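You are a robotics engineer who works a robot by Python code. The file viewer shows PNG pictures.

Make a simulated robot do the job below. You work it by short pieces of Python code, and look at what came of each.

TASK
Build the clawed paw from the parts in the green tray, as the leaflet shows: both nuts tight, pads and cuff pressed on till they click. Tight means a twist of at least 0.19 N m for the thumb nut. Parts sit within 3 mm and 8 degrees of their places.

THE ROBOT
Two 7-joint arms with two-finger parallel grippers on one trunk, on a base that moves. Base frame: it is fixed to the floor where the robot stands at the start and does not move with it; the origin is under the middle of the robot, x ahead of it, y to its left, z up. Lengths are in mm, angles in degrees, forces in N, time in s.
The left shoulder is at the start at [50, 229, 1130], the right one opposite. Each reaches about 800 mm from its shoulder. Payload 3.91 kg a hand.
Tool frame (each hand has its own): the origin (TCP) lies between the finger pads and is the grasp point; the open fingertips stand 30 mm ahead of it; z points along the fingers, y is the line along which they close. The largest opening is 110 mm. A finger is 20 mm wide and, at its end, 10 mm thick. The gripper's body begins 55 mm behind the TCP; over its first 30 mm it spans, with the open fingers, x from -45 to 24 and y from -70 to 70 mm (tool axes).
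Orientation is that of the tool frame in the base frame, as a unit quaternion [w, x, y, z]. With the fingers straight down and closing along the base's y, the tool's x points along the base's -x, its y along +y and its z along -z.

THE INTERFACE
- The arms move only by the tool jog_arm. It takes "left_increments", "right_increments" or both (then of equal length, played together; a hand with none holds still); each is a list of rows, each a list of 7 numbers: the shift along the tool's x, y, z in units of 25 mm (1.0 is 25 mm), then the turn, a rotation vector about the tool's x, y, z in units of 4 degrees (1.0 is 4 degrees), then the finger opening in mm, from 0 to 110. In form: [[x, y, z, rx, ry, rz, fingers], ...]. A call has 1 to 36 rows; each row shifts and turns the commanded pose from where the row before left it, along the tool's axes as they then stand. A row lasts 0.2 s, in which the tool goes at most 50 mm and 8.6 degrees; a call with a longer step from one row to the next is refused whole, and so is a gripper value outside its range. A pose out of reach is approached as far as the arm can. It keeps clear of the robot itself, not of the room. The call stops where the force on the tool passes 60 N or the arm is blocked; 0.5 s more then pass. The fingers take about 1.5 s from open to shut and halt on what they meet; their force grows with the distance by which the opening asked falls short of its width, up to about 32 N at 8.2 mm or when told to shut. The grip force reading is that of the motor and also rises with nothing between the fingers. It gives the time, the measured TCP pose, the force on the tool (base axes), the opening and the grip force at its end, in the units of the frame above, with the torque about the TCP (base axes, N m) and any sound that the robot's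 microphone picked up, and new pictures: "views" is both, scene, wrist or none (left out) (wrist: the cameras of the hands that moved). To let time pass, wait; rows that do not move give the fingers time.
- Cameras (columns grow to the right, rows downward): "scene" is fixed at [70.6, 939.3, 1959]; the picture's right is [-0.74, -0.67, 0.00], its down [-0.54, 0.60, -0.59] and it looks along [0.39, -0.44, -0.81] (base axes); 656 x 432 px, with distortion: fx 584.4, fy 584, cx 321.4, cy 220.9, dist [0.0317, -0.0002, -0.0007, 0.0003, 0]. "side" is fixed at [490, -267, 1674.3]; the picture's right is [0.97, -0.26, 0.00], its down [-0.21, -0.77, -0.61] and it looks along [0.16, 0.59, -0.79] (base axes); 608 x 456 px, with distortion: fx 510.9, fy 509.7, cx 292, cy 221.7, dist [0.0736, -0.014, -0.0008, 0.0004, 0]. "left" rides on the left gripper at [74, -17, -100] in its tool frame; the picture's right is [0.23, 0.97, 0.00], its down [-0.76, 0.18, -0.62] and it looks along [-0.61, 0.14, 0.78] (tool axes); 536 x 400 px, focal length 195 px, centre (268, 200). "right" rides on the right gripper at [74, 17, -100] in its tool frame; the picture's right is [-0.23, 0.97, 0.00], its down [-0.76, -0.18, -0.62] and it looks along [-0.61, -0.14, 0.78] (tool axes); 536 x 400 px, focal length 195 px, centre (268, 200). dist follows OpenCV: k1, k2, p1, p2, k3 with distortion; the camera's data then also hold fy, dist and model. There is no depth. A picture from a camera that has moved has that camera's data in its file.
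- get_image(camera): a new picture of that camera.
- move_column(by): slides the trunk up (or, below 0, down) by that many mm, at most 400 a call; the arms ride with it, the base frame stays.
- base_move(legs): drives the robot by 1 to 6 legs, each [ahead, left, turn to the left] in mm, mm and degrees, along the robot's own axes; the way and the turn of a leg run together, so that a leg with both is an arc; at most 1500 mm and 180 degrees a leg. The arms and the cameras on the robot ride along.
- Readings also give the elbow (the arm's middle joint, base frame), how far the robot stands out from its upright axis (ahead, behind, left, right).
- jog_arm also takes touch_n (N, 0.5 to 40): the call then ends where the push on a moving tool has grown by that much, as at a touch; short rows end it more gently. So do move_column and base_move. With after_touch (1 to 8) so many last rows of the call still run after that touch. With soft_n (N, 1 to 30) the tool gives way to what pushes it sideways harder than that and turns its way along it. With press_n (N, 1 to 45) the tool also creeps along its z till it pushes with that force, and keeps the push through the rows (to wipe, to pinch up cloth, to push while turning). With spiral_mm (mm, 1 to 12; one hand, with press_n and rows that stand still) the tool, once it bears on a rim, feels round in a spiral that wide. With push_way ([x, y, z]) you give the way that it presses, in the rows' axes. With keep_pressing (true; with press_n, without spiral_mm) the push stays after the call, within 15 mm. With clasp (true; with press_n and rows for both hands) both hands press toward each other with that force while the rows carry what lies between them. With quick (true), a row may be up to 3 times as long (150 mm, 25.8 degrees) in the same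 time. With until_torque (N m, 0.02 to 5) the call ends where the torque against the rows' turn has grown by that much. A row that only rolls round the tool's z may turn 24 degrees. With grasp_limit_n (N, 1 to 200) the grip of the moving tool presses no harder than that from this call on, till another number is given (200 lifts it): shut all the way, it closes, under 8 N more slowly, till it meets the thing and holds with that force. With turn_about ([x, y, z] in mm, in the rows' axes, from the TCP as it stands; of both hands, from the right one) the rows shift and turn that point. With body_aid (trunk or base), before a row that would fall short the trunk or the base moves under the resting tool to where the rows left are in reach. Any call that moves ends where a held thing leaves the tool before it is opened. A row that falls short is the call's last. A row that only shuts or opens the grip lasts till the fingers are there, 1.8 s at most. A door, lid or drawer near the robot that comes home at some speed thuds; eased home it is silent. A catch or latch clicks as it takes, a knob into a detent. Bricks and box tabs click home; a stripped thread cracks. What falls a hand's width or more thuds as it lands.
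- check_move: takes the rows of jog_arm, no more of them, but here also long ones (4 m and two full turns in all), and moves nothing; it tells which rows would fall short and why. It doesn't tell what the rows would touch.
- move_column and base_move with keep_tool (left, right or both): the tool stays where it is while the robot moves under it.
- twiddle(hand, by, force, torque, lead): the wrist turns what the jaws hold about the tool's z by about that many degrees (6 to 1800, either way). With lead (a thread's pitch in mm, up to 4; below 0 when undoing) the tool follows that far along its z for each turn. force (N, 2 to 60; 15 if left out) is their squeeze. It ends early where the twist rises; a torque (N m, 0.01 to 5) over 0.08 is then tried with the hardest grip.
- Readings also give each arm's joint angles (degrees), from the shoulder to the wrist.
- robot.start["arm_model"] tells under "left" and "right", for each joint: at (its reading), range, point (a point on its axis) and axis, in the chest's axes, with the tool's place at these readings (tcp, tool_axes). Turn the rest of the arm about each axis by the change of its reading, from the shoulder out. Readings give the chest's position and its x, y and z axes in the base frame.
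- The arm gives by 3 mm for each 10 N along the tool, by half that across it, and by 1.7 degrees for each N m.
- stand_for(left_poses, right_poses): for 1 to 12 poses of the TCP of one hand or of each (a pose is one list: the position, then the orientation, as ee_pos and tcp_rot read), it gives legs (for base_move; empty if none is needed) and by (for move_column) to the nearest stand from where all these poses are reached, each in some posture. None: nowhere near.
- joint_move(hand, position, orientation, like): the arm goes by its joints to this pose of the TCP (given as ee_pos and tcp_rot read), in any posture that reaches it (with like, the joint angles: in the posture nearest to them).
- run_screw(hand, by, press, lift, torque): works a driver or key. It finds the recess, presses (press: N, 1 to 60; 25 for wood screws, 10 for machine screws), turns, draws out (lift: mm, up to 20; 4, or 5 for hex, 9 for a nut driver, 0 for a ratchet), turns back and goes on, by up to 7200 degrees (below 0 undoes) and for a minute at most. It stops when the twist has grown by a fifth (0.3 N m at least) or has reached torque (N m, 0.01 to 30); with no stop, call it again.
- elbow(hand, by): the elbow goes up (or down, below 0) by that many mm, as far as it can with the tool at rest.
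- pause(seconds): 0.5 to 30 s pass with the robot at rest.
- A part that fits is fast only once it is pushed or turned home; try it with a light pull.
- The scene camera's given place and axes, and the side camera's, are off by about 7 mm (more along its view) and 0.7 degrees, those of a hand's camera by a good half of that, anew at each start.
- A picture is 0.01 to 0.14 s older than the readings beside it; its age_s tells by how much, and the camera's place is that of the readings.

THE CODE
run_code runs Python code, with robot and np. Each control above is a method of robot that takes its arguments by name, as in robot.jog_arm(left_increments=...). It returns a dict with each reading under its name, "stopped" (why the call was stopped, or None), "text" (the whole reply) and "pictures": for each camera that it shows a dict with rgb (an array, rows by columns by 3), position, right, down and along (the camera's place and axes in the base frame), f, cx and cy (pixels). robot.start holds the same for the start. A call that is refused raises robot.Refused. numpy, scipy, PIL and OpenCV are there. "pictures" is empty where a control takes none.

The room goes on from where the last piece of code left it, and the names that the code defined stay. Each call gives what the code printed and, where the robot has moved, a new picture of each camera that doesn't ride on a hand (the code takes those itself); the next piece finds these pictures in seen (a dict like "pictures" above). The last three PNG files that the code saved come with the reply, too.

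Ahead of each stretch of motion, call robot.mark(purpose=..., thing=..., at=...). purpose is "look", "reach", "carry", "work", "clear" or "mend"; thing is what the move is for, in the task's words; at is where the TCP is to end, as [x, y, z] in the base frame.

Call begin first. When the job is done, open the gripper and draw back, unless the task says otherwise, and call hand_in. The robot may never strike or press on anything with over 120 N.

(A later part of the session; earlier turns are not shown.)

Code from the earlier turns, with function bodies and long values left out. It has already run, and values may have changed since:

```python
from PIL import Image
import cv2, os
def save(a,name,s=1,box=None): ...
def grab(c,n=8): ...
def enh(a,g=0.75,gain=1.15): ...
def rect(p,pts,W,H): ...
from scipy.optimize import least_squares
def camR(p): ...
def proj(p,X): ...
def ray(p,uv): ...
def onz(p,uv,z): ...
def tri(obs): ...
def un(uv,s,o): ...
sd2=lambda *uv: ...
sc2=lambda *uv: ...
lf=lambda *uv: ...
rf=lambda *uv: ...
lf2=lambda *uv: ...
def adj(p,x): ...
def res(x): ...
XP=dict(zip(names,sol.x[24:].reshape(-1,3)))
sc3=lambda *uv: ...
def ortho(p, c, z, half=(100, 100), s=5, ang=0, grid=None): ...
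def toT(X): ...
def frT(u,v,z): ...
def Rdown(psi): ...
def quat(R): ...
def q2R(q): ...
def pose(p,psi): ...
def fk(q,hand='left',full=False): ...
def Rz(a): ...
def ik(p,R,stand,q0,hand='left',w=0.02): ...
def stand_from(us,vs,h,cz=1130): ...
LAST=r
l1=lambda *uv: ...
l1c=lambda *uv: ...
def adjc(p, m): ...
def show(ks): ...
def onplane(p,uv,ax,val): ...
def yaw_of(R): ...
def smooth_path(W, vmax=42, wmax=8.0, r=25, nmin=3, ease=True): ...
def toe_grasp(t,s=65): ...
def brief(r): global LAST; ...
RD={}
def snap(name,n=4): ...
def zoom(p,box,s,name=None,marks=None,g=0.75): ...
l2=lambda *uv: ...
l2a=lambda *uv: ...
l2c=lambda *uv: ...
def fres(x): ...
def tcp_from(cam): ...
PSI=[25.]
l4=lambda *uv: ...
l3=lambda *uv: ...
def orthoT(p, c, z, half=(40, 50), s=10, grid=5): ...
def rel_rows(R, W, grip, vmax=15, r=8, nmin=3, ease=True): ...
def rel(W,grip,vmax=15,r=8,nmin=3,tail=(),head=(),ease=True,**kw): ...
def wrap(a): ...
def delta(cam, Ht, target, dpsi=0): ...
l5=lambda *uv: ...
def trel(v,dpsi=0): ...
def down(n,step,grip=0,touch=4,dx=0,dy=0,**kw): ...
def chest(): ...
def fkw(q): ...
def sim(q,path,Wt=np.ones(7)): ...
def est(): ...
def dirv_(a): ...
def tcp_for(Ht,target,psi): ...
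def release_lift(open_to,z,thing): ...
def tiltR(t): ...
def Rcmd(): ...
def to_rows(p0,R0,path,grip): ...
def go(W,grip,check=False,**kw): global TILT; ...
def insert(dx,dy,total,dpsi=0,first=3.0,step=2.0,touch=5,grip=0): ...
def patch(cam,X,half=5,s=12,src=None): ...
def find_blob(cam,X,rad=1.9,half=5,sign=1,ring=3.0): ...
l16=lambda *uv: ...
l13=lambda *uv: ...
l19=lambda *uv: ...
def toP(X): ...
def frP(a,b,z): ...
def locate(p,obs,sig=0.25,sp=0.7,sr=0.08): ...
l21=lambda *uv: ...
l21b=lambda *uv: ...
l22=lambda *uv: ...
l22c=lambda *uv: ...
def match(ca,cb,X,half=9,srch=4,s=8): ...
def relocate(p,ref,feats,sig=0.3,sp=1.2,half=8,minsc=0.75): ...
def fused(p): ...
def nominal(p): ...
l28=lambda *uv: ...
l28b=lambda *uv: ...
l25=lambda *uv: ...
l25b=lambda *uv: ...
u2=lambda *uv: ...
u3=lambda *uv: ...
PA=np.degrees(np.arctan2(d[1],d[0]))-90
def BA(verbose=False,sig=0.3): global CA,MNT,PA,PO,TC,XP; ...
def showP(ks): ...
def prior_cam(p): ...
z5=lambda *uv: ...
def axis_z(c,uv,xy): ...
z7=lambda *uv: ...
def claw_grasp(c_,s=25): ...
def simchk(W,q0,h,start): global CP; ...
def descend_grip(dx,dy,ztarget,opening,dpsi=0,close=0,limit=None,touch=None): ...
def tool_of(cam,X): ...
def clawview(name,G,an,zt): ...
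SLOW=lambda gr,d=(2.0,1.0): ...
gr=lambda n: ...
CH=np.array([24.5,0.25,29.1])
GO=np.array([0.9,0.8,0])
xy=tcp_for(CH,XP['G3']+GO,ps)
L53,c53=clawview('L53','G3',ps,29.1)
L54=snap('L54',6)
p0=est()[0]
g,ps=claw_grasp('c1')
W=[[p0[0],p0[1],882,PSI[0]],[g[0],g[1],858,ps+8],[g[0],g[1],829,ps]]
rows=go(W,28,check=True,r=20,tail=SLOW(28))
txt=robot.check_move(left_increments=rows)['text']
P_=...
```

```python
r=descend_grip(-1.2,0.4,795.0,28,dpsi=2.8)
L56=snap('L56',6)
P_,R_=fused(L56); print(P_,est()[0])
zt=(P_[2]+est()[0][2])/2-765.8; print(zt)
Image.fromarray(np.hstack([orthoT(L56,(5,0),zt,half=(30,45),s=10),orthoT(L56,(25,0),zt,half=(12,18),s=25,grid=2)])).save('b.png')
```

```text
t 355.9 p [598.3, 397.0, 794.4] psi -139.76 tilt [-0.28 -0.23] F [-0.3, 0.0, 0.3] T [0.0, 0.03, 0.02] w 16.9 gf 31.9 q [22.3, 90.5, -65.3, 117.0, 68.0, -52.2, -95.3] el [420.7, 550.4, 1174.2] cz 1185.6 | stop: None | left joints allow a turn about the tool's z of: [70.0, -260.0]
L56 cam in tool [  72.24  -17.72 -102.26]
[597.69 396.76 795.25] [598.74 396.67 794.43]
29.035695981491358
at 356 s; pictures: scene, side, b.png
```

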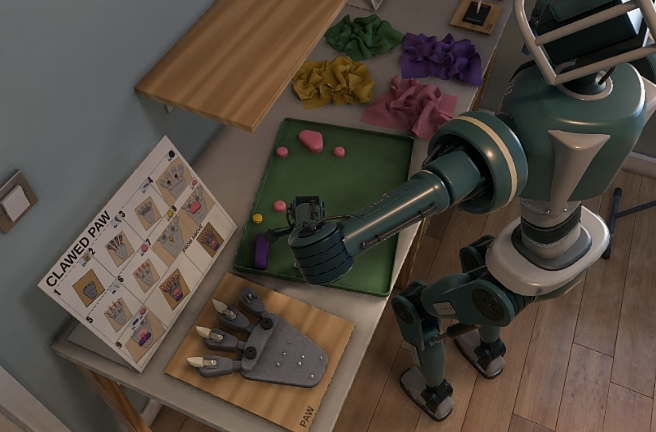

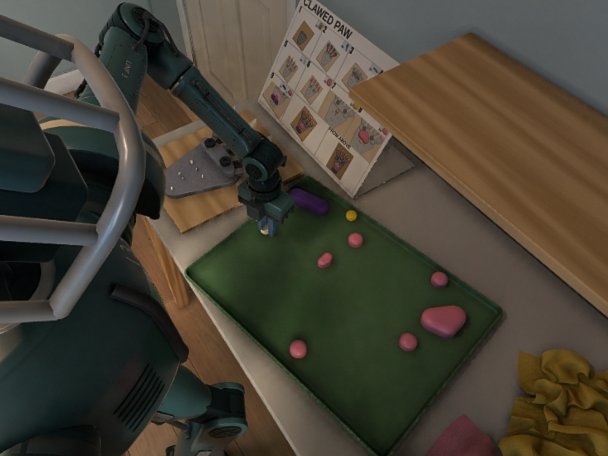

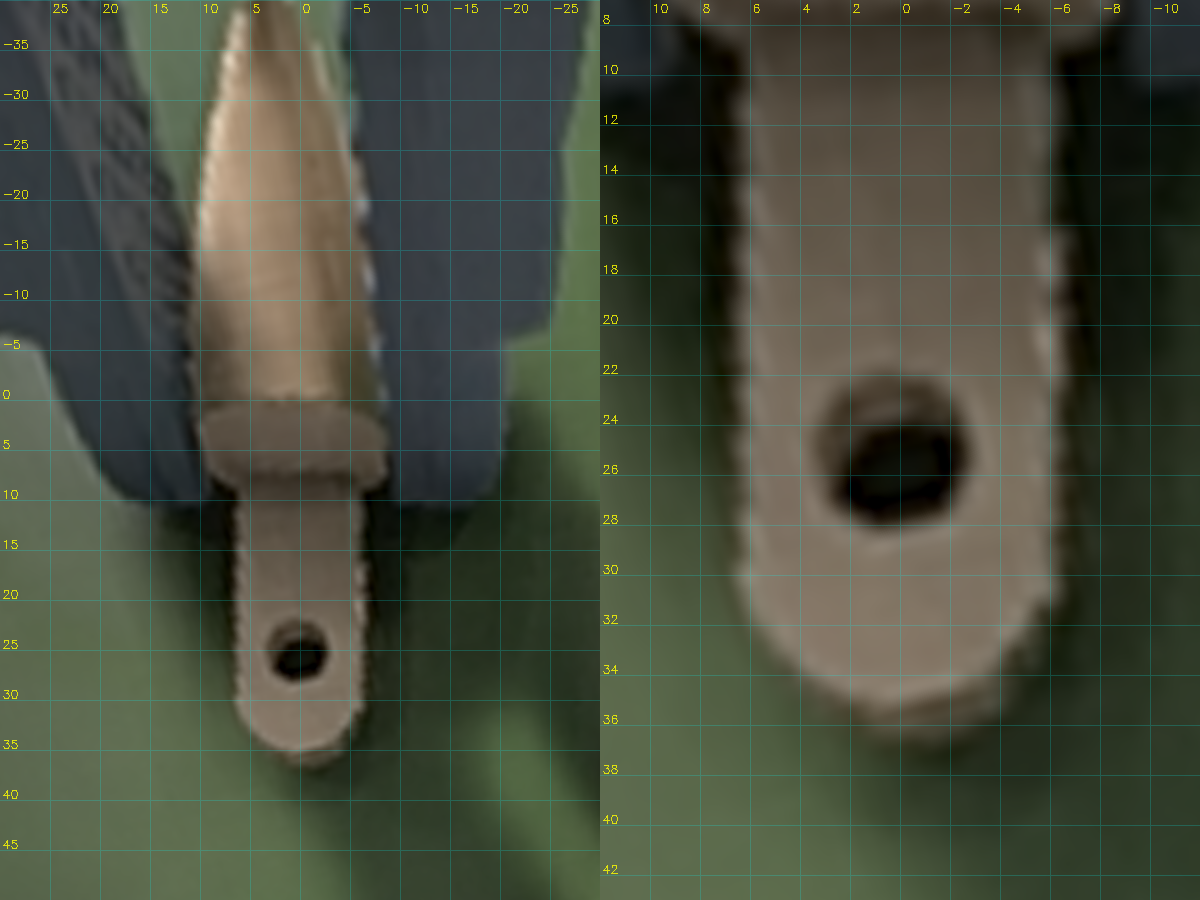

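```python
CH=np.array([25.05,0.3,29.0]); ps=PA-24+0.4
GO=np.array([1.5,0.0,0])
xy=tcp_for(CH,XP['G4']+GO,ps); print(xy)
p0=est()[0]
robot.mark(purpose='carry',thing='claw',at=[float(xy[0]),float(xy[1]),829])
W=[[p0[0],p0[1],840,PSI[0]+8],[xy[0],xy[1],876,ps-3],[xy[0],xy[1],852.5,ps]]
r=go(W,0,r=20,tail=SLOW(0))
L57,c57=clawview('L57','G4',ps,29.0)
```

```text
[647.65 559.56]
t 360.5 p [647.9, 560.3, 851.5] psi -4.70 tilt [-0.   -0.11] F [-0.1, 0.2, 0.0] T [-0.02, 0.0, 0.02] w 16.9 gf 32.3 q [29.1, 98.6, -65.3, 91.2, 98.6, -54.2, -2.6] el [402.2, 551.0, 1211.8] cz 1184.9 | stop: None | left joints allow a turn about the tool's z of: [170.0, -170.0]
L57 cam in tool [ 74.   -16.52 -99.67]
[647.75 560.67 851.09] [647.66 560.44 850.9 ]
G in tool [26.6  -0.93 40.76]
at 361 s; pictures: scene, side, a.png, b.png
```

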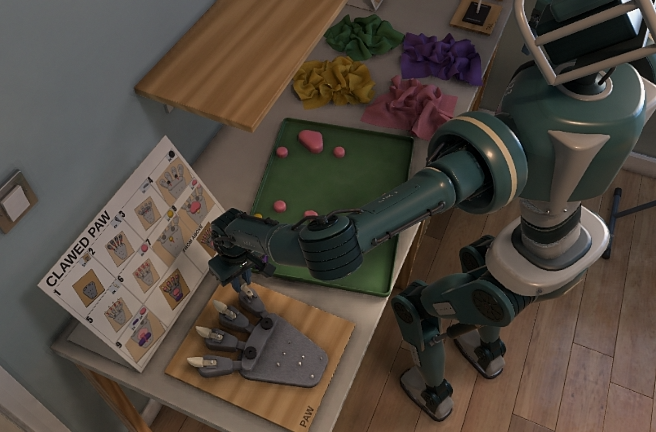

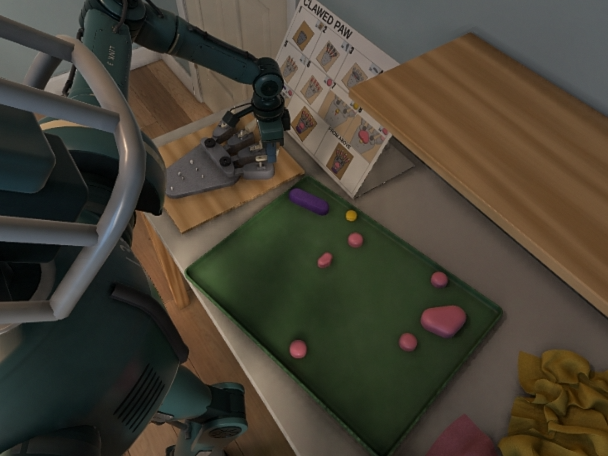

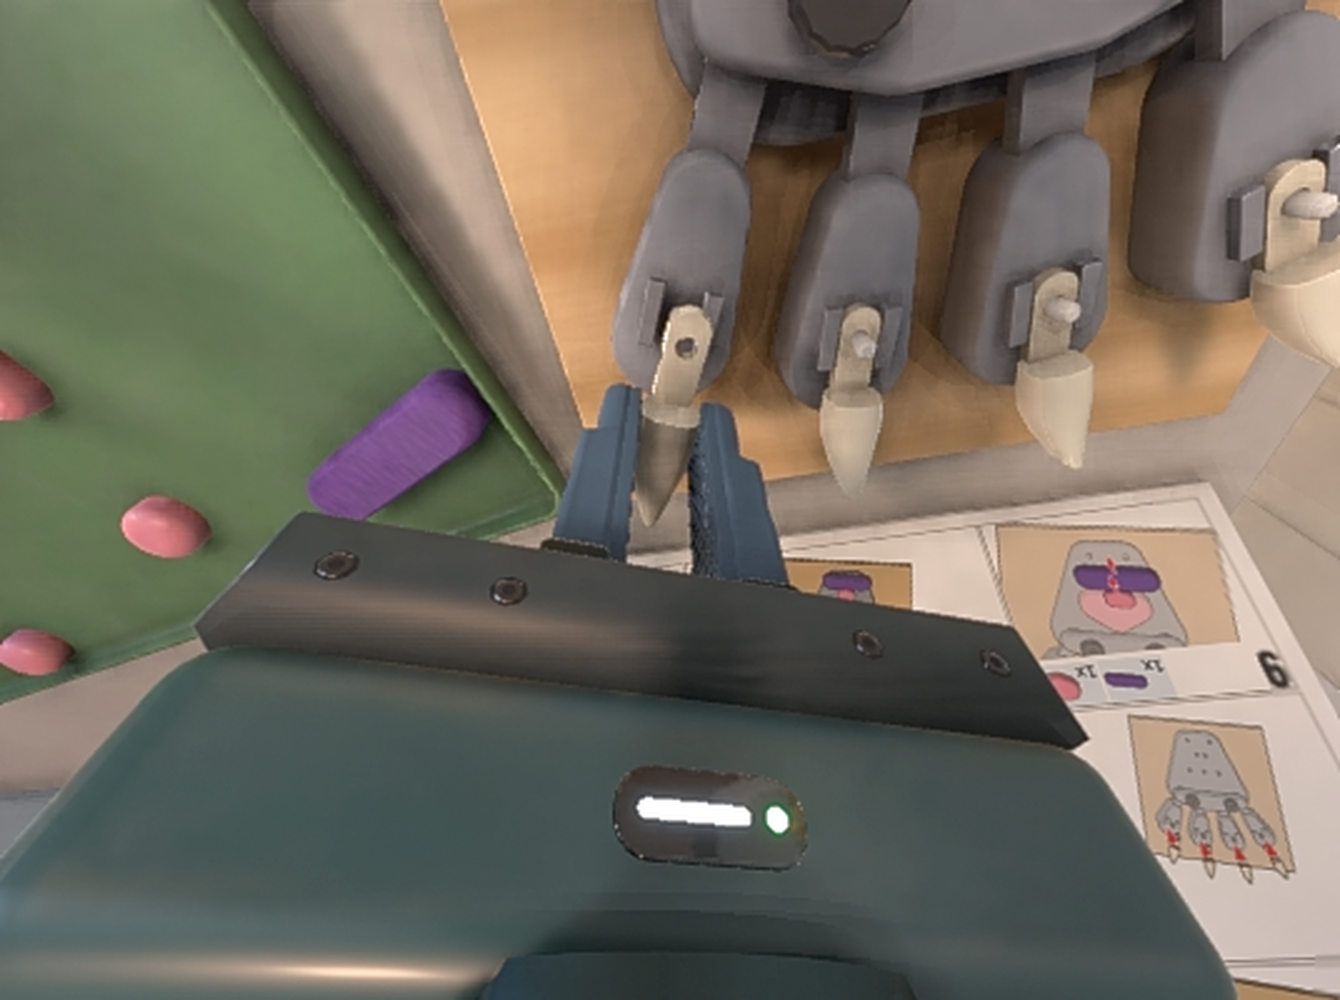

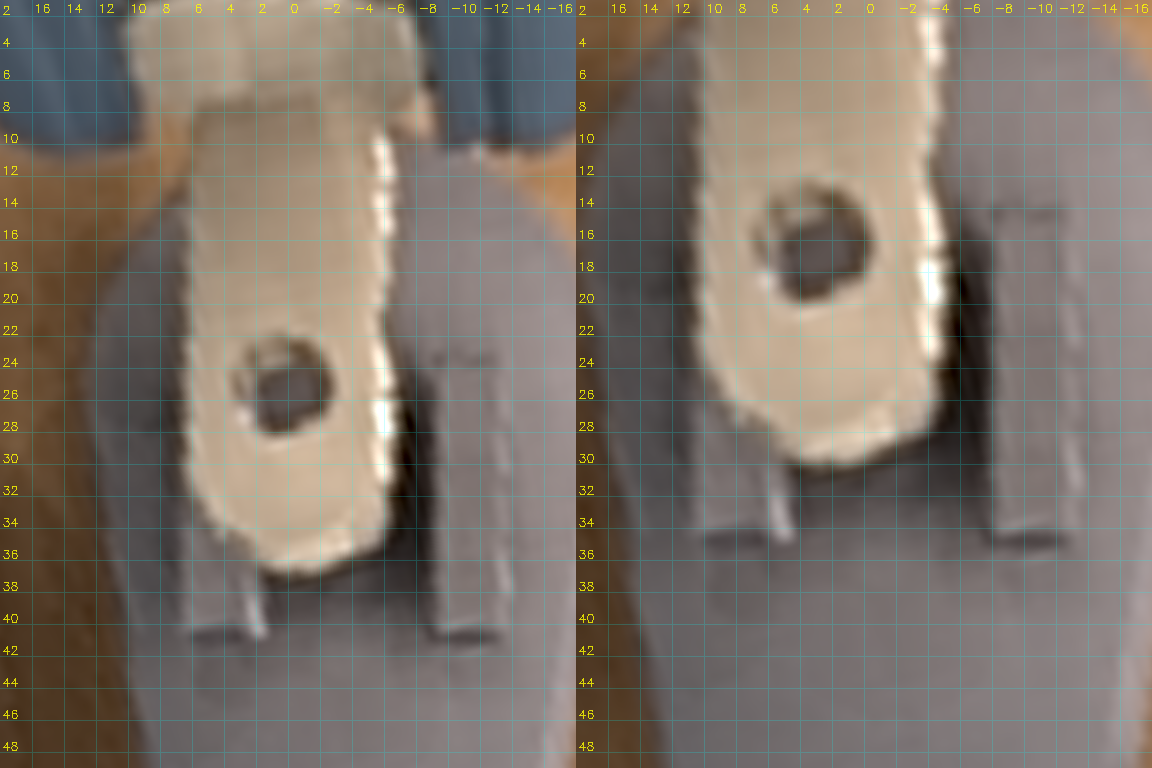

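```python
r=insert(-0.5,-1.2,25,first=3.5,step=2.5,touch=3)
L58=snap('L58',6)
P_,R_=fused(L58); print(P_,est()[0])
Image.fromarray(np.hstack([orthoT(L58,(25,0),29.0,half=(18,24),s=16,grid=2),orthoT(L58,(25,0),P_[2]-798,half=(18,24),s=16,grid=2)])).save('b.png')
save(enh(L58['rgb']),'a.png',2.5)
```

```text
t 363.5 p [648.5, 558.8, 829.6] psi -4.70 tilt [-0.   -0.11] F [0.3, 0.3, 0.5] T [0.0, 0.03, 0.02] w 16.9 gf 31.8 q [28.0, 95.9, -66.2, 89.3, 97.3, -52.2, -2.2] el [410.1, 550.8, 1199.9] cz 1184.9 | stop: stopped in row 12 (left hand): the force on the tool changed by as much as was asked; the commanded pose now lies on the row's line, as far along as the tool got | left joints allow a turn about the tool's z of: [170.0, -170.0] / stopped in row 12 (left hand): the force on the tool changed by as much as was asked; the commanded pose now lies on the row's line, as far along as the tool got
L58 cam in tool [ 73.95 -15.91 -98.57]
[648.36 559.42 828.61] [648.25 558.88 828.94]
at 363 s; pictures: scene, side, b.png, a.png
```

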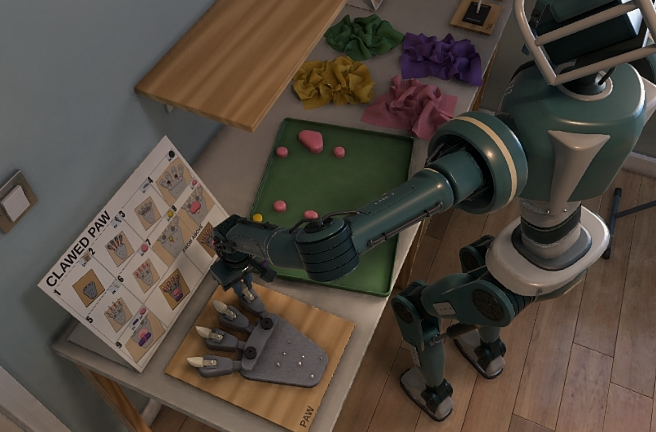

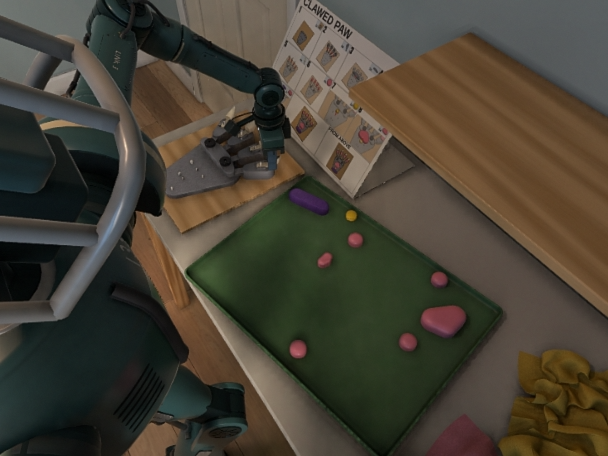

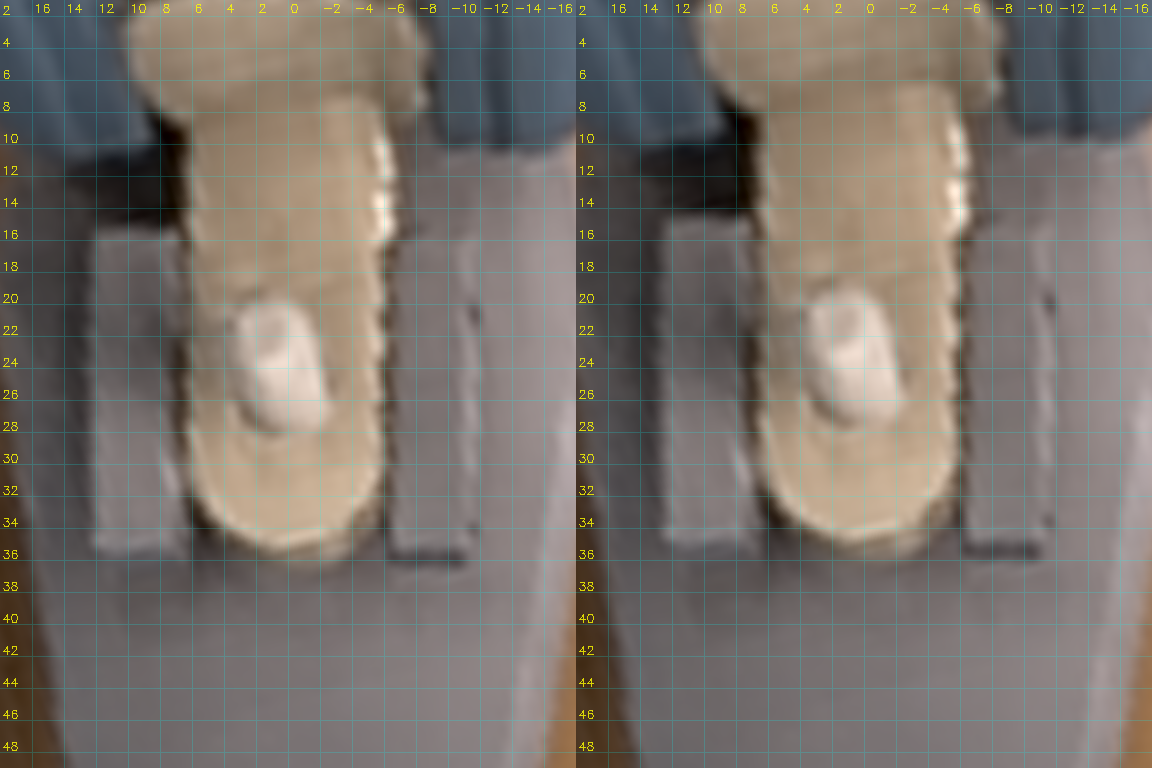

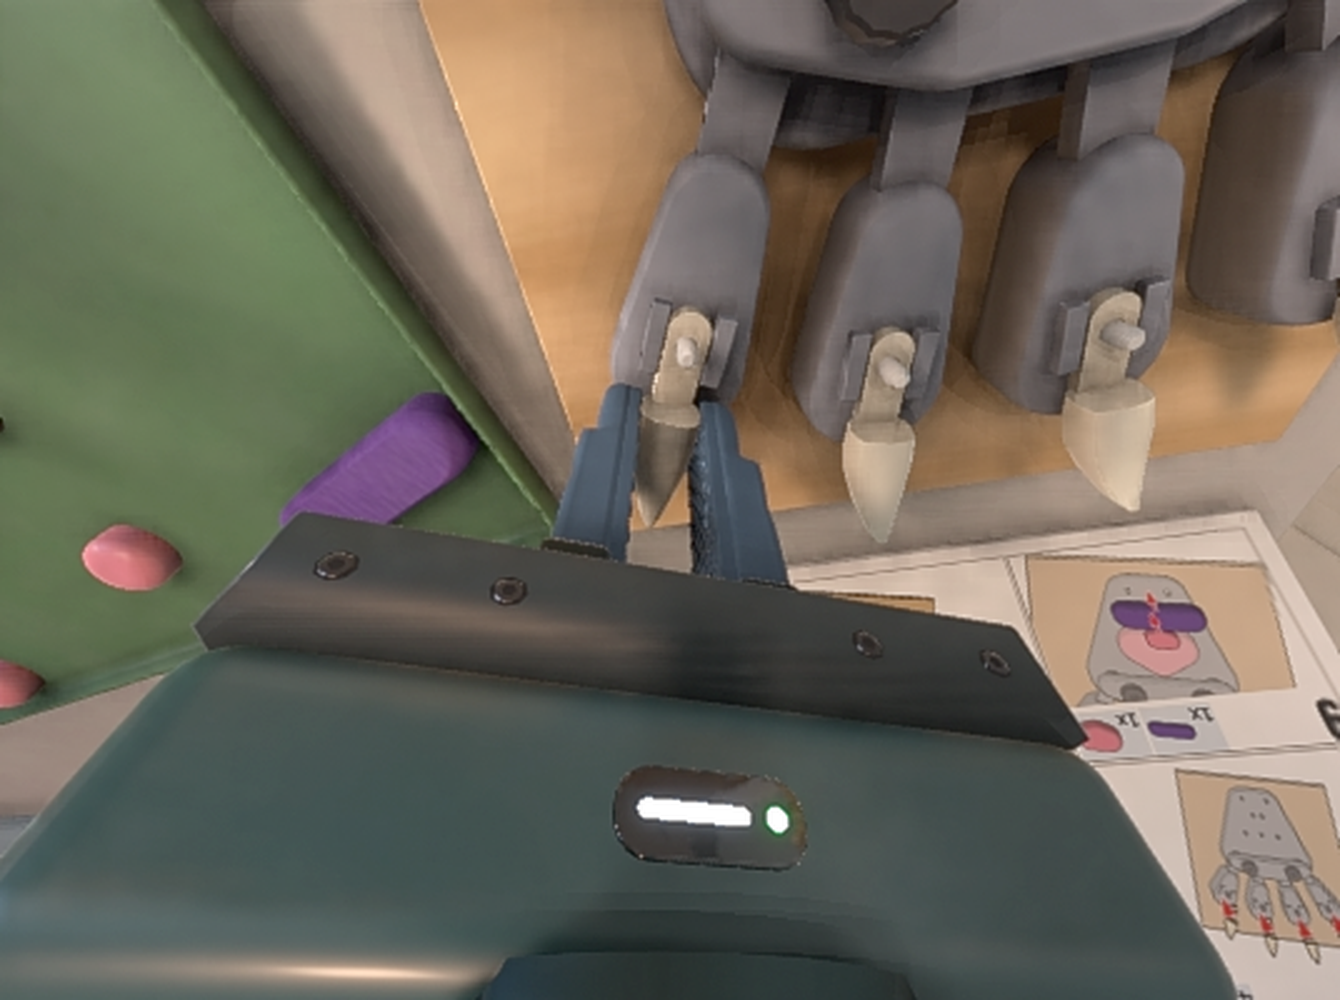

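```python
GT={'G1':np.array([565.9,722.4,810]),'G2':np.array([601.0,675.3,810]),'G3':np.array([620.1,619.3,810]),'G4':np.array([623.4,561.4,810])}
def crop_at(cam,X,h=28,s=6):
    uv=proj(cam,X)[0]; 
    if not(5<uv[0]<cam['rgb'].shape[1]-5 and 5<uv[1]<cam['rgb'].shape[0]-5): return None
    x0,y0=int(uv[0]-h),int(uv[1]-h)
    return zoom(cam,(x0,y0,x0+2*h,y0+2*h),s,None,uv)
def hidden(uv): 
    return uv[1]>205+(uv[0]-120)*0.155-3 and 75<uv[0]<440
for k_ in ['p1','p2','p3','p4','yel','small','palm','cuff']:
    out=[]
    for nme,p in RD.items():
        c=prior_cam(p); X=XP[k_]; d=(X-c['position'])@c['along']
        if d<40: continue
        uv=proj(c,X)[0]
        if 15<uv[0]<520 and 15<uv[1]<385 and not hidden(uv): out.append((nme,int(np.linalg.norm(X-c['position']))))
    print(k_,out)
```

```text
p1 [('L10', 204), ('L18', 373), ('L19', 366), ('L31', 421), ('L39', 494), ('L40', 518), ('L41', 316), ('L57', 359), ('L58', 347)]
p2 [('L40', 693)]
p3 [('L2', 321), ('L14', 211), ('L17', 148), ('L31', 640), ('L38', 711), ('L51', 266), ('L52', 248)]
p4 [('L34', 147), ('L46', 194), ('L47', 168)]
yel [('L33', 394), ('L41', 350), ('L42', 335)]
small [('L2', 244), ('L20', 160), ('L31', 419), ('L32', 407), ('L34', 261), ('L35', 252), ('L38', 486), ('L40', 495), ('L41', 245), ('L42', 225), ('L55', 236), ('L56', 218)]
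palm [('L2', 375), ('L51', 334), ('L52', 320)]
cuff [('L15', 266), ('L16', 257), ('L31', 291), ('L32', 278), ('L34', 399), ('L35', 393), ('L38', 351), ('L46', 406), ('L47', 396), ('L53', 263), ('L54', 249), ('L57', 245), ('L58', 228)]
at 363 s; pictures: none, as the robot has not moved
```

```python
tl=[]
for k_,nme in [('p1','L10'),('p1','L41'),('p3','L17'),('p3','L14'),('p3','L51'),('p4','L34'),('p4','L46'),('yel','L41'),('yel','L42'),('small','L20'),('small','L41'),('small','L55')]:
    im=crop_at(prior_cam(RD[nme]),XP[k_],h=36,s=4); im=np.ascontiguousarray(im); cv2.putText(im,k_+' '+nme,(4,14),0,0.5,(255,255,0),1); tl.append(im)
Image.fromarray(np.vstack([np.hstack(tl[i:i+4]) for i in (0,4,8)])).save('a.png')
tl=[]
for k_,nme in [('p1','L10'),('p3','L17'),('p4','L34')]:
    tl.append(np.vstack([ortho(prior_cam(RD[nme]),XP[k_],z,half=(25,25),s=8,grid=5) for z in (762,770)]))
Image.fromarray(np.hstack(tl)).save('b.png')
```

```text
at 363 s; pictures: a.png, b.png
```

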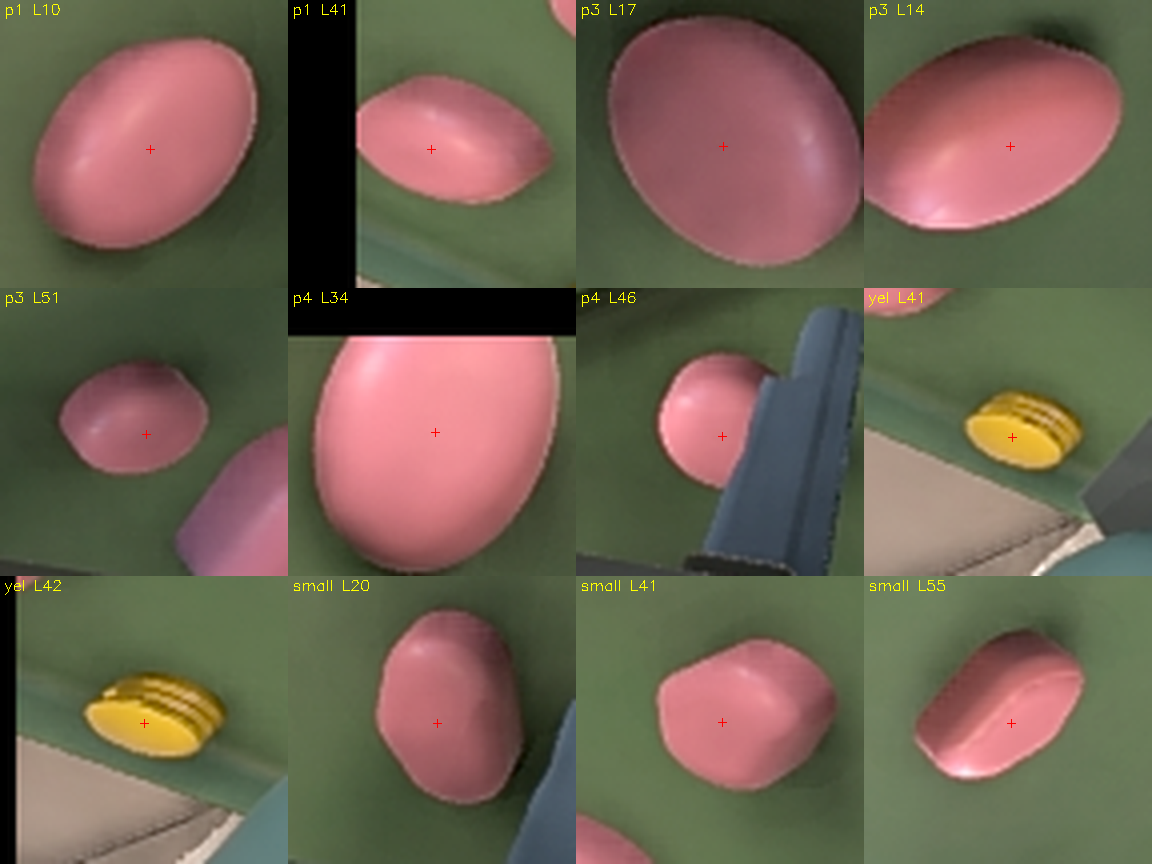

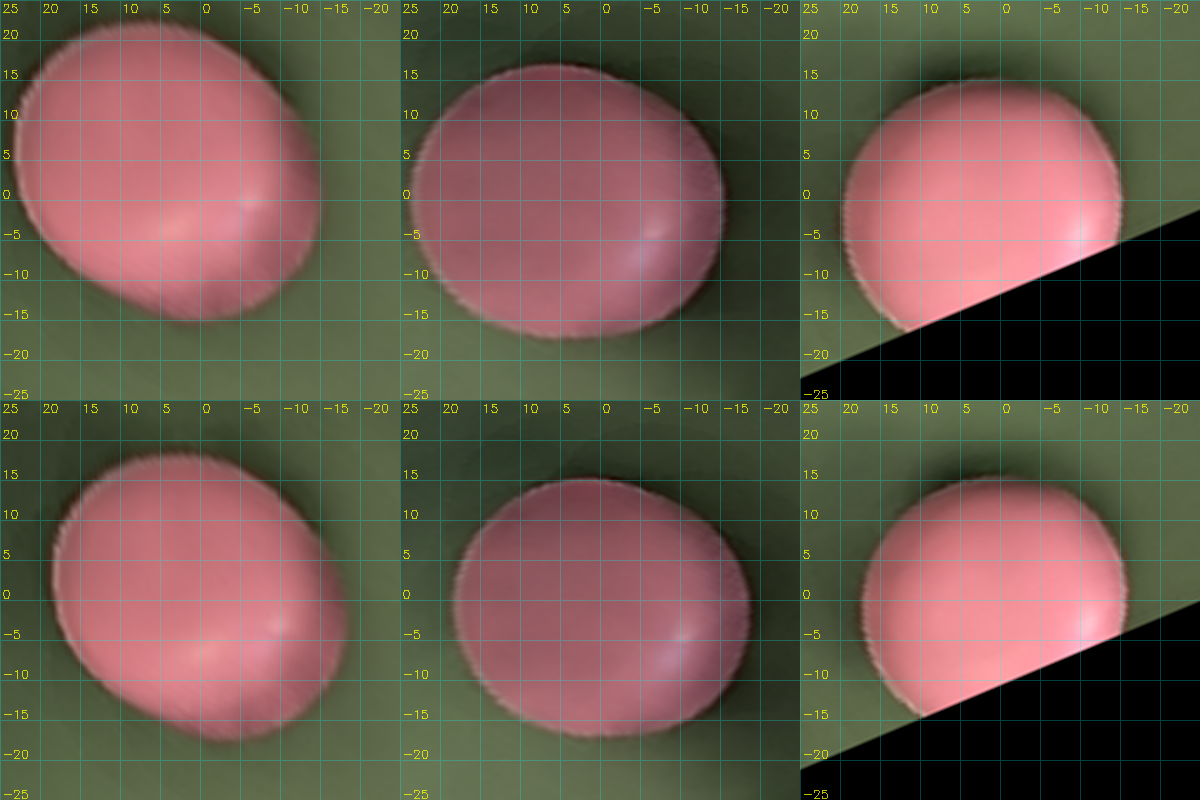

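```python
print([np.round(x) for x in fkw(LAST['left_joint angles'])[2]])
def shelf_clear(W,q0=None,start=None,r=20):
    q0=LAST['left_joint angles'] if q0 is None else q0
    start=[*est()[0],PSI[0]] if start is None else start
    pth=smooth_path([start]+W,r=r); qs=sim(q0,pth); best=[]
    for q,w in zip(qs,pth):
        pts=fkw(q)[2]; el,wr=pts[3],pts[5]
        S=np.array([el+(wr-el)*t for t in np.linspace(0,1,12)]); d=[]
        for X in S:
            u=(X[:2]-[600,300])@dirv_(18.6)[:2]; v=(X[:2]-[600,300])@dirv_(108.6)[:2]
            d.append(np.linalg.norm([max(184-u,0),max(v-38,0),max(1099-X[2],0,X[2]-1125)]))
        best.append(min(d))
    return np.round(best), qs[-1]
from scipy.spatial import ConvexHull
def pinkness(rgbf,kind='pink'):
    f=rgbf+8
    if kind=='pink': return (f[...,0]-f[...,1])/(f[...,0]+f[...,1])
    if kind=='purple': return (f[...,2]-f[...,1])/(f[...,2]+f[...,1])
    if kind=='yellow': return (f[...,0]-f[...,2])/(f[...,0]+f[...,2])
def contour_of(cam,X,kind='pink',thr=0.08,h=70,up=4):
    uv=proj(cam,X)[0]; H,W=cam['rgbf'].shape[:2]
    x0,y0=max(int(uv[0]-h),0),max(int(uv[1]-h),0); x1,y1=min(int(uv[0]+h),W),min(int(uv[1]+h),H)
    f=cv2.resize(cam['rgbf'][y0:y1,x0:x1].astype(np.float32),None,fx=up,fy=up,interpolation=cv2.INTER_CUBIC)
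    m=(pinkness(f,kind)>thr).astype(np.uint8)
    n,lab=cv2.connectedComponents(m); l=lab[int((uv[1]-y0+0.5)*up),int((uv[0]-x0+0.5)*up)]
    if l==0: return None
    cs,_=cv2.findContours((lab==l).astype(np.uint8),cv2.RETR_EXTERNAL,cv2.CHAIN_APPROX_NONE); c=max(cs,key=len)[:,0,:].astype(float)
    ok=(c[:,0]>3)&(c[:,1]>3)&(c[:,0]<m.shape[1]-4)&(c[:,1]<m.shape[0]-4)
    return ((c[ok]+0.5)/up-0.5+[x0,y0])[::3]
def hull_dist(uvm,pts):
    E=ConvexHull(uvm).equations; return (pts@E[:,:2].T+E[:,2]).max(1)
def pad_pts(c,prof,z0=761.2,sg=1):
    R,h1,H,e=prof; th=np.linspace(0,2*np.pi,48,endpoint=False); t=np.linspace(0,np.pi/2,8)
    rings=[(R,0)]+[(R*np.cos(a)**e+1e-3,h1+(H-h1)*np.sin(a)**e) for a in t[:-1]]+[(1e-3,H)]
    return np.vstack([np.c_[c[0]+r*np.cos(th),c[1]+r*np.sin(th),np.full(48,z0+sg*z)] for r,z in rings])
vs=[('p1','L10'),('p1','L41'),('p1','L57'),('p1','L58'),('p3','L17'),('p3','L14'),('p3','L51'),('p3','L52'),('p4','L34')]
CT=[(prior_cam(RD[n_]),contour_of(prior_cam(RD[n_]),XP[k_]-[0,0,4])) for k_,n_ in vs]
def res_(x): return np.concatenate([hull_dist(proj(c,pad_pts(x[4+2*i:6+2*i],x[:4])),ct) for i,(c,ct) in enumerate(CT)])
x0=np.r_[16,8,15,0.8,np.concatenate([XP[k_][:2] for k_,_ in vs])]
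s=least_squares(res_,x0,loss='soft_l1',f_scale=0.3); print('prof',s.x[:4],'rms',np.sqrt(np.mean(s.fun**2))); 
for (k_,n_),c in zip(vs,s.x[4:].reshape(-1,2)): print(k_,n_,c)
PROF=s.x[:4]
```

```text
[array([ 340.,  182., 1190.]), array([ 351.,  246., 1190.]), array([ 363.,  338., 1198.]), array([ 408.,  551., 1206.]), array([ 486.,  567., 1149.]), array([ 647.,  560., 1024.]), array([647., 560., 969.])]
code104:35: RuntimeWarning: divide by zero encountered in scalar power
  rings=[(R,0)]+[(R*np.cos(a)**e+1e-3,h1+(H-h1)*np.sin(a)**e) for a in t[:-1]]+[(1e-3,H)]
code4:11: RuntimeWarning: invalid value encountered in divide
  x=c[:,0]/c[:,2]; y=c[:,1]/c[:,2]
Traceback (most recent call last):
  File "code104", line 41, in <module>
    s=least_squares(res_,x0,loss='soft_l1',f_scale=0.3); print('prof',s.x[:4],'rms',np.sqrt(np.mean(s.fun**2)));
  File "code104", line 39, in res_
    def res_(x): return np.concatenate([hull_dist(proj(c,pad_pts(x[4+2*i:6+2*i],x[:4])),ct) for i,(c,ct) in enumerate(CT)])
                                        ~~~~~~~~~^^^^^^^^^^^^^^^^^^^^^^^^^^^^^^^^^^^^^^^^^^
  File "code104", line 32, in hull_dist
    E=ConvexHull(uvm).equations; return (pts@E[:,:2].T+E[:,2]).max(1)
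      ~~~~~~~~~~^^^^^
ValueError: Points cannot contain NaN
at 363 s; pictures: none, as the robot has not moved
```

```python
print([None if ct is None else len(ct) for c,ct in CT])
tl=[]
for (c,ct),(k_,n_) in zip(CT,vs):
    uv=proj(c,XP[k_])[0]; x0_,y0_=int(uv[0]-45),int(uv[1]-45)
    tl.append(zoom(c,(x0_,y0_,x0_+90,y0_+90),4,None,ct[::6]))
Image.fromarray(np.vstack([np.hstack(tl[i:i+3]) for i in (0,3,6)])).save('a.png')
```

```text
[210, 138, 115, 124, 244, 223, 124, 142, 185]
at 363 s; pictures: a.png
```

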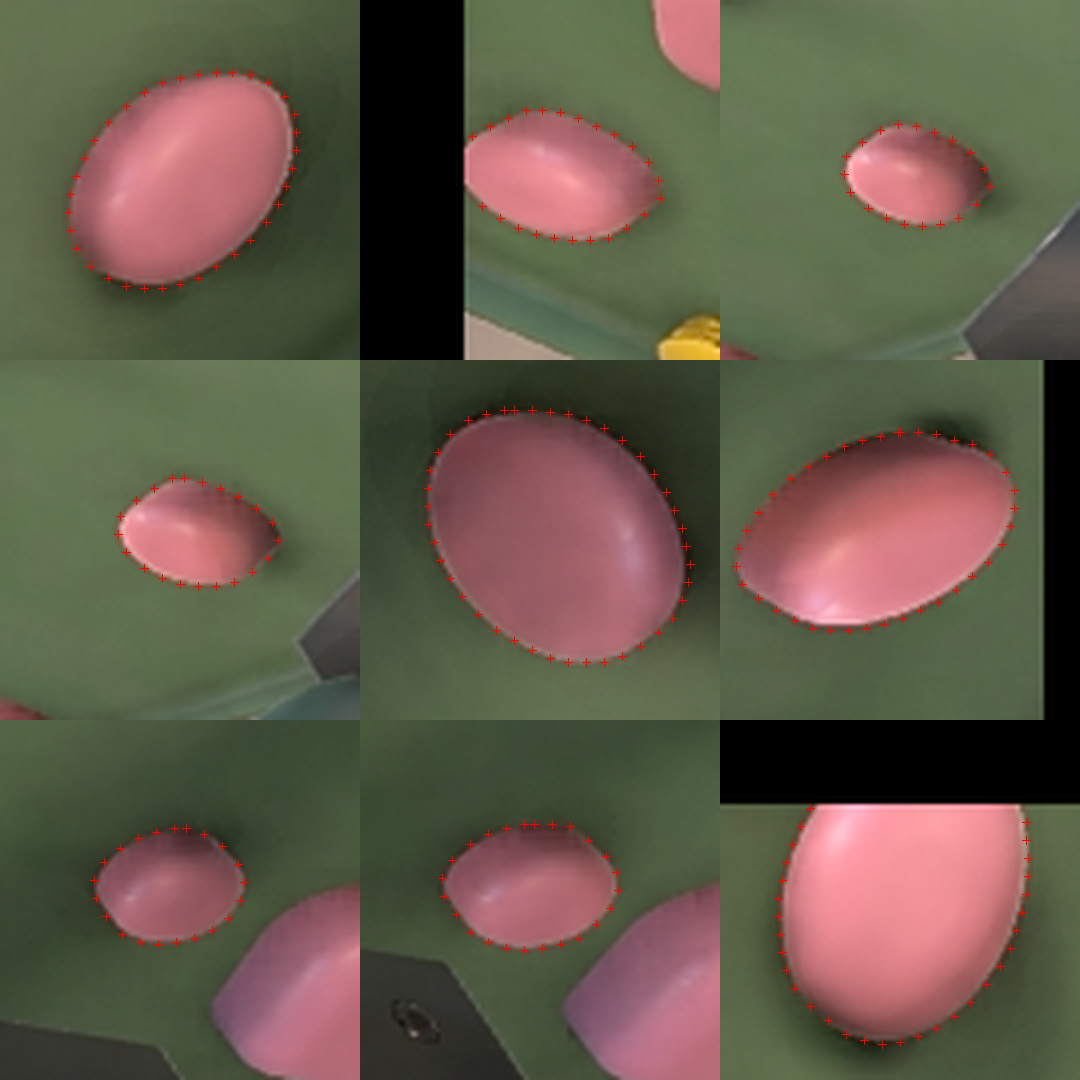

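```python
def res_(x): return np.concatenate([hull_dist(proj(c,pad_pts(x[5+2*i:7+2*i],x[:4])),ct)-x[4] for i,(c,ct) in enumerate(CT)])
x0=np.r_[16,8,15,0.8,0.5,np.concatenate([XP[k_][:2] for k_,_ in vs])]
lo=np.r_[10,0,8,0.1,-1,x0[5:]-15]; hi=np.r_[22,16,25,1.6,2,x0[5:]+15]
s=least_squares(res_,x0,bounds=(lo,hi),loss='soft_l1',f_scale=0.3); print('prof',s.x[:5],'rms',np.sqrt(np.mean(s.fun**2))); 
for (k_,n_),c in zip(vs,s.x[5:].reshape(-1,2)): print(k_,n_,c)
PROF=s.x[:4]; PB=s.x[4]
p0=est()[0]
W=[[p0[0],p0[1],880,PSI[0]],[735,400,846,8],[776,318.5,836,14],[776,318.5,815,14]]
print(shelf_clear(W))
```

```text
prof [16.22  8.7  17.98  0.91  0.39] rms 0.2884282555690823
p1 L10 [777.28 319.98]
p1 L41 [776.59 320.06]
p1 L57 [777.59 317.41]
p1 L58 [777.9  318.05]
p3 L17 [792.17  71.72]
p3 L14 [792.34  69.8 ]
p3 L51 [792.44  70.48]
p3 L52 [793.73  71.13]
p4 L34 [590.06 111.29]
(array([211., 201., 163., 127.,  94.,  72.,  69.,  72.,  82.,  93.]), array([ 42.1 ,  57.54, -56.34,  87.34,  66.63, -80.34,  48.74]))
at 363 s; pictures: none, as the robot has not moved
```

```python
release_lift(28,880,'claw')
p0=est()[0]
robot.mark(purpose='reach',thing='toe pad',at=[777.2,319.2,793.5])
W=[[p0[0],p0[1],880,PSI[0]],[730,410,838,8],[777.2,319.2,830,14],[777.2,319.2,816,14]]
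print(shelf_clear(W)[0])
gr=lambda n:[28,28,34]+[44]*(n-3)
r=go(W,gr,r=20,tail=SLOW(44))
def fit_pad_tool(L,zb,c0=(0,0),prof=None,mask=None,show=True,kind='pink',thr=0.08):
    prof=PROF if prof is None else prof
    cam=dict(TC); cam['rgbf']=L['rgbf']; cam['rgb']=L['rgb']
    ct=contour_of(cam,[c0[0],c0[1],zb-prof[2]*0.7],kind=kind,thr=thr)
    if mask is not None: ct=ct[mask(ct)]
    f=lambda x: hull_dist(proj(cam,pad_pts(x,prof,zb,-1)),ct)-PB
    s=least_squares(f,np.array(c0,float),loss='cauchy',f_scale=0.4)
    m=proj(cam,pad_pts(s.x,prof,zb,-1)); hv=m[ConvexHull(m).vertices]
    print('centre',s.x,'inliers',int((np.abs(s.fun)<0.6).sum()),'/',len(ct),'med',np.median(s.fun[np.abs(s.fun)<1]))
    uv=proj(cam,[s.x[0],s.x[1],zb-9])[0]; x0_,y0_=int(uv[0]-55),int(uv[1]-50)
    if show: zoom(cam,(x0_,y0_,x0_+110,y0_+100),8,'b.png',hv)
    return s.x
L59=snap('L59',6); save(enh(L59['rgb']),'a.png',2.5)
zc=(fused(L59)[0][2]+est()[0][2])/2; print(zc)
cpad=fit_pad_tool(L59,zc-761.2)
```

```text
t 364.0 p [648.5, 558.7, 829.6] psi -4.70 tilt [-0.   -0.11] F [0.4, -0.1, 0.6] T [0.02, -0.04, -0.01] w 28.2 gf 0.1 q [28.0, 95.9, -66.2, 89.3, 97.3, -52.2, -2.2] el [410.1, 550.8, 1199.9] cz 1184.9 | stop: None | left joints allow a turn about the tool's z of: [170.0, -170.0]
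[211. 202. 165. 130. 101.  82.  76.  78.  82.  92.]
t 366.7 p [777.0, 318.8, 812.2] psi 13.90 tilt [-0.57 -0.07] F [-0.2, -0.7, 0.7] T [-0.03, 0.0, 0.02] w 43.9 gf 0.0 q [43.1, 57.8, -57.4, 86.8, 67.6, -80.2, 48.2] el [526.7, 472.3, 1063.7] cz 1185.3 | stop: None | left joints allow a turn about the tool's z of: [220.0, -200.0]
L59 cam in tool [  72.58  -15.65 -100.5 ]
811.9875540129012
centre [1. 0.] inliers 157 / 157 med -0.0890239504908259
at 367 s; pictures: scene, side, a.png, b.png
```

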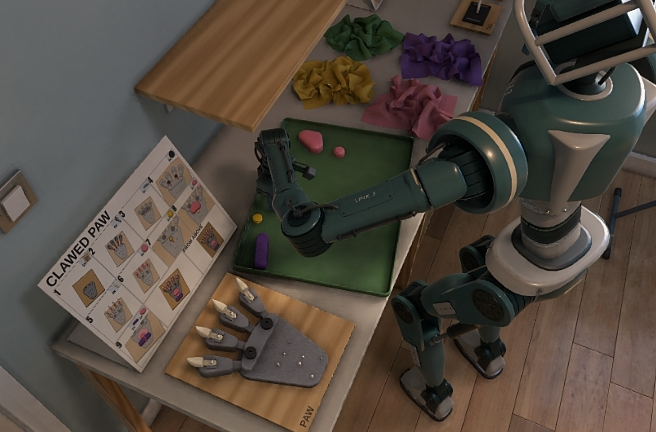

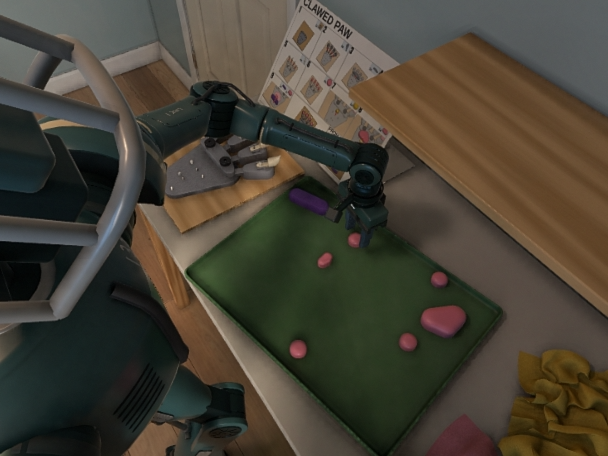

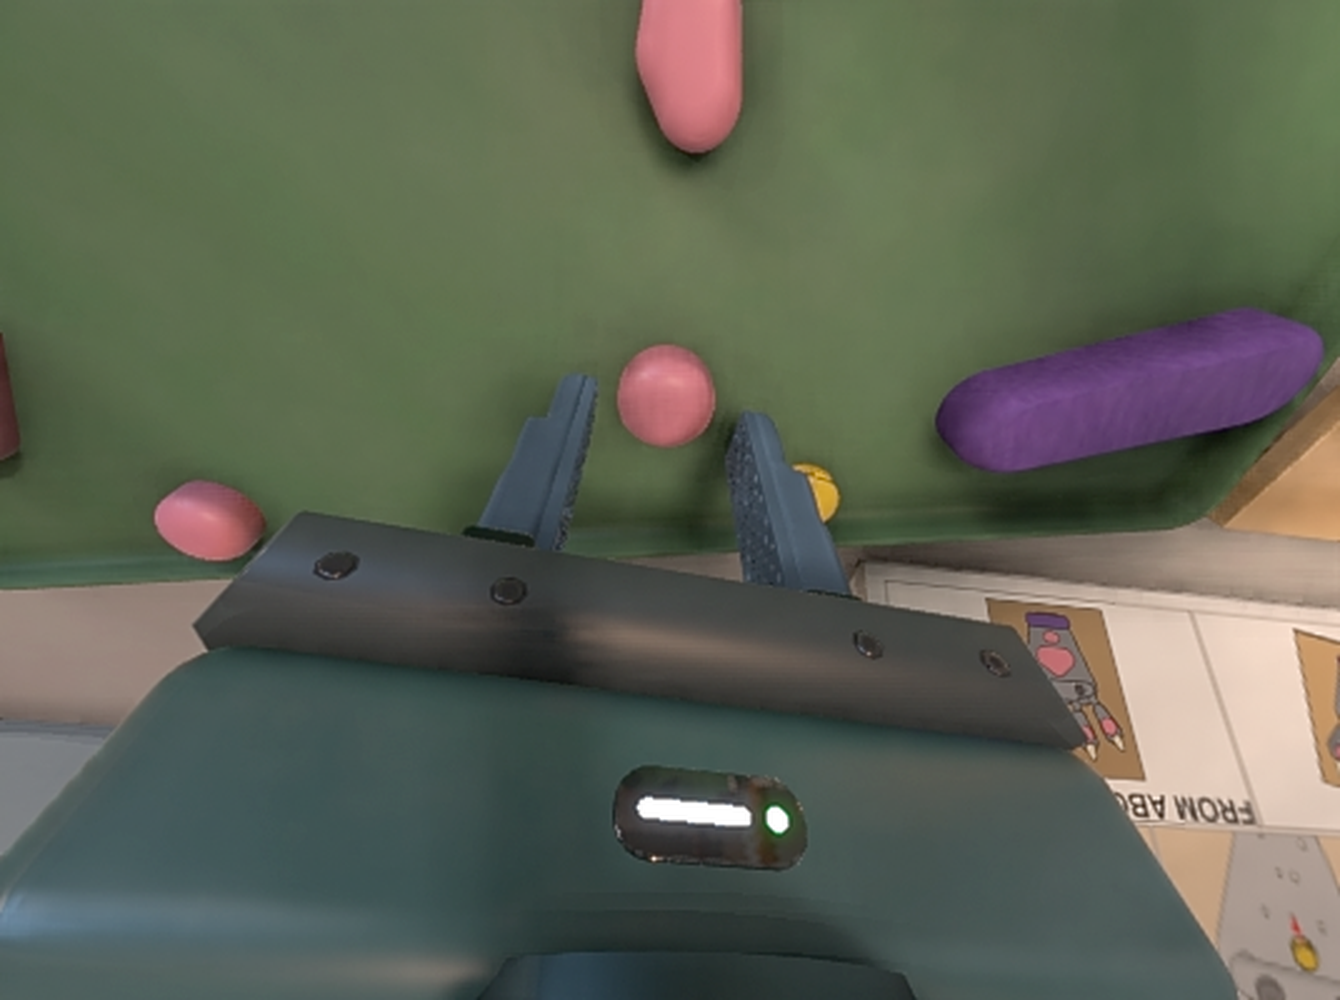

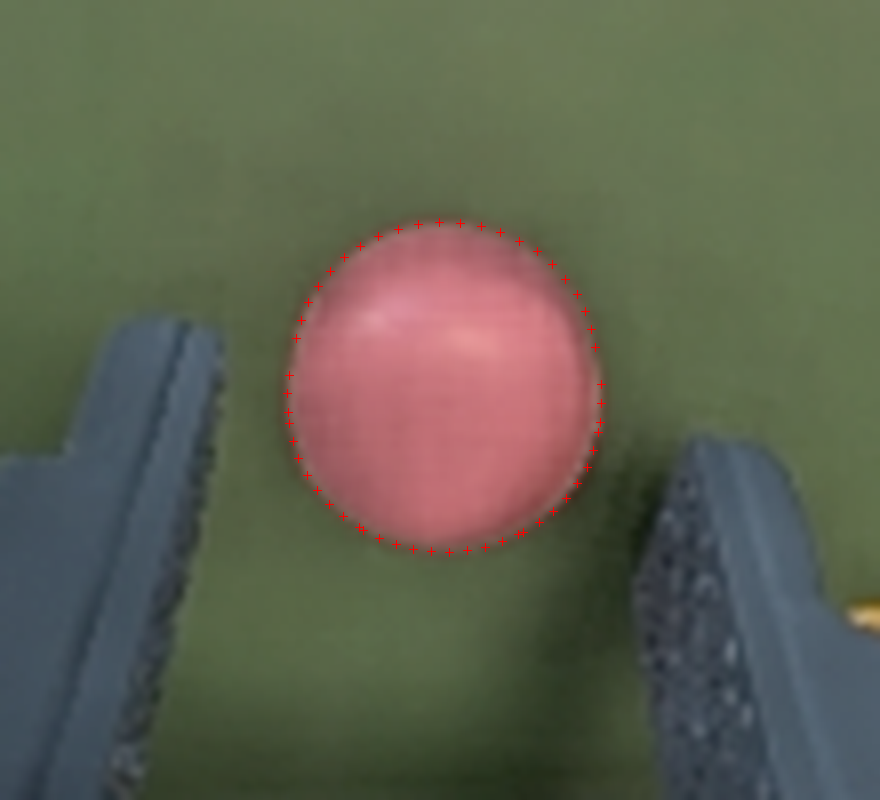

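```python
r=descend_grip(0.9,0.0,793.5,44)
L60=snap('L60',6)
zc=(fused(L60)[0][2]+est()[0][2])/2; print(zc)
cpad=fit_pad_tool(L60,zc-761.2,c0=(2.0,0.7)); zb=zc-761.2
```

```text
t 368.5 p [775.6, 319.4, 794.4] psi 14.36 tilt [-0.33 -0.16] F [0.0, -0.2, 0.9] T [-0.01, 0.01, -0.02] w 30.7 gf 32.1 q [41.7, 56.7, -57.8, 85.2, 66.5, -78.2, 48.3] el [527.4, 468.3, 1056.6] cz 1185.2 | stop: None | left joints allow a turn about the tool's z of: [220.0, -130.0]
L60 cam in tool [ 75.14 -18.2  -99.91]
794.1297414544597
centre [-0.56  0.48] inliers 148 / 173 med 0.010093460913197516
at 369 s; pictures: scene, side, b.png
```

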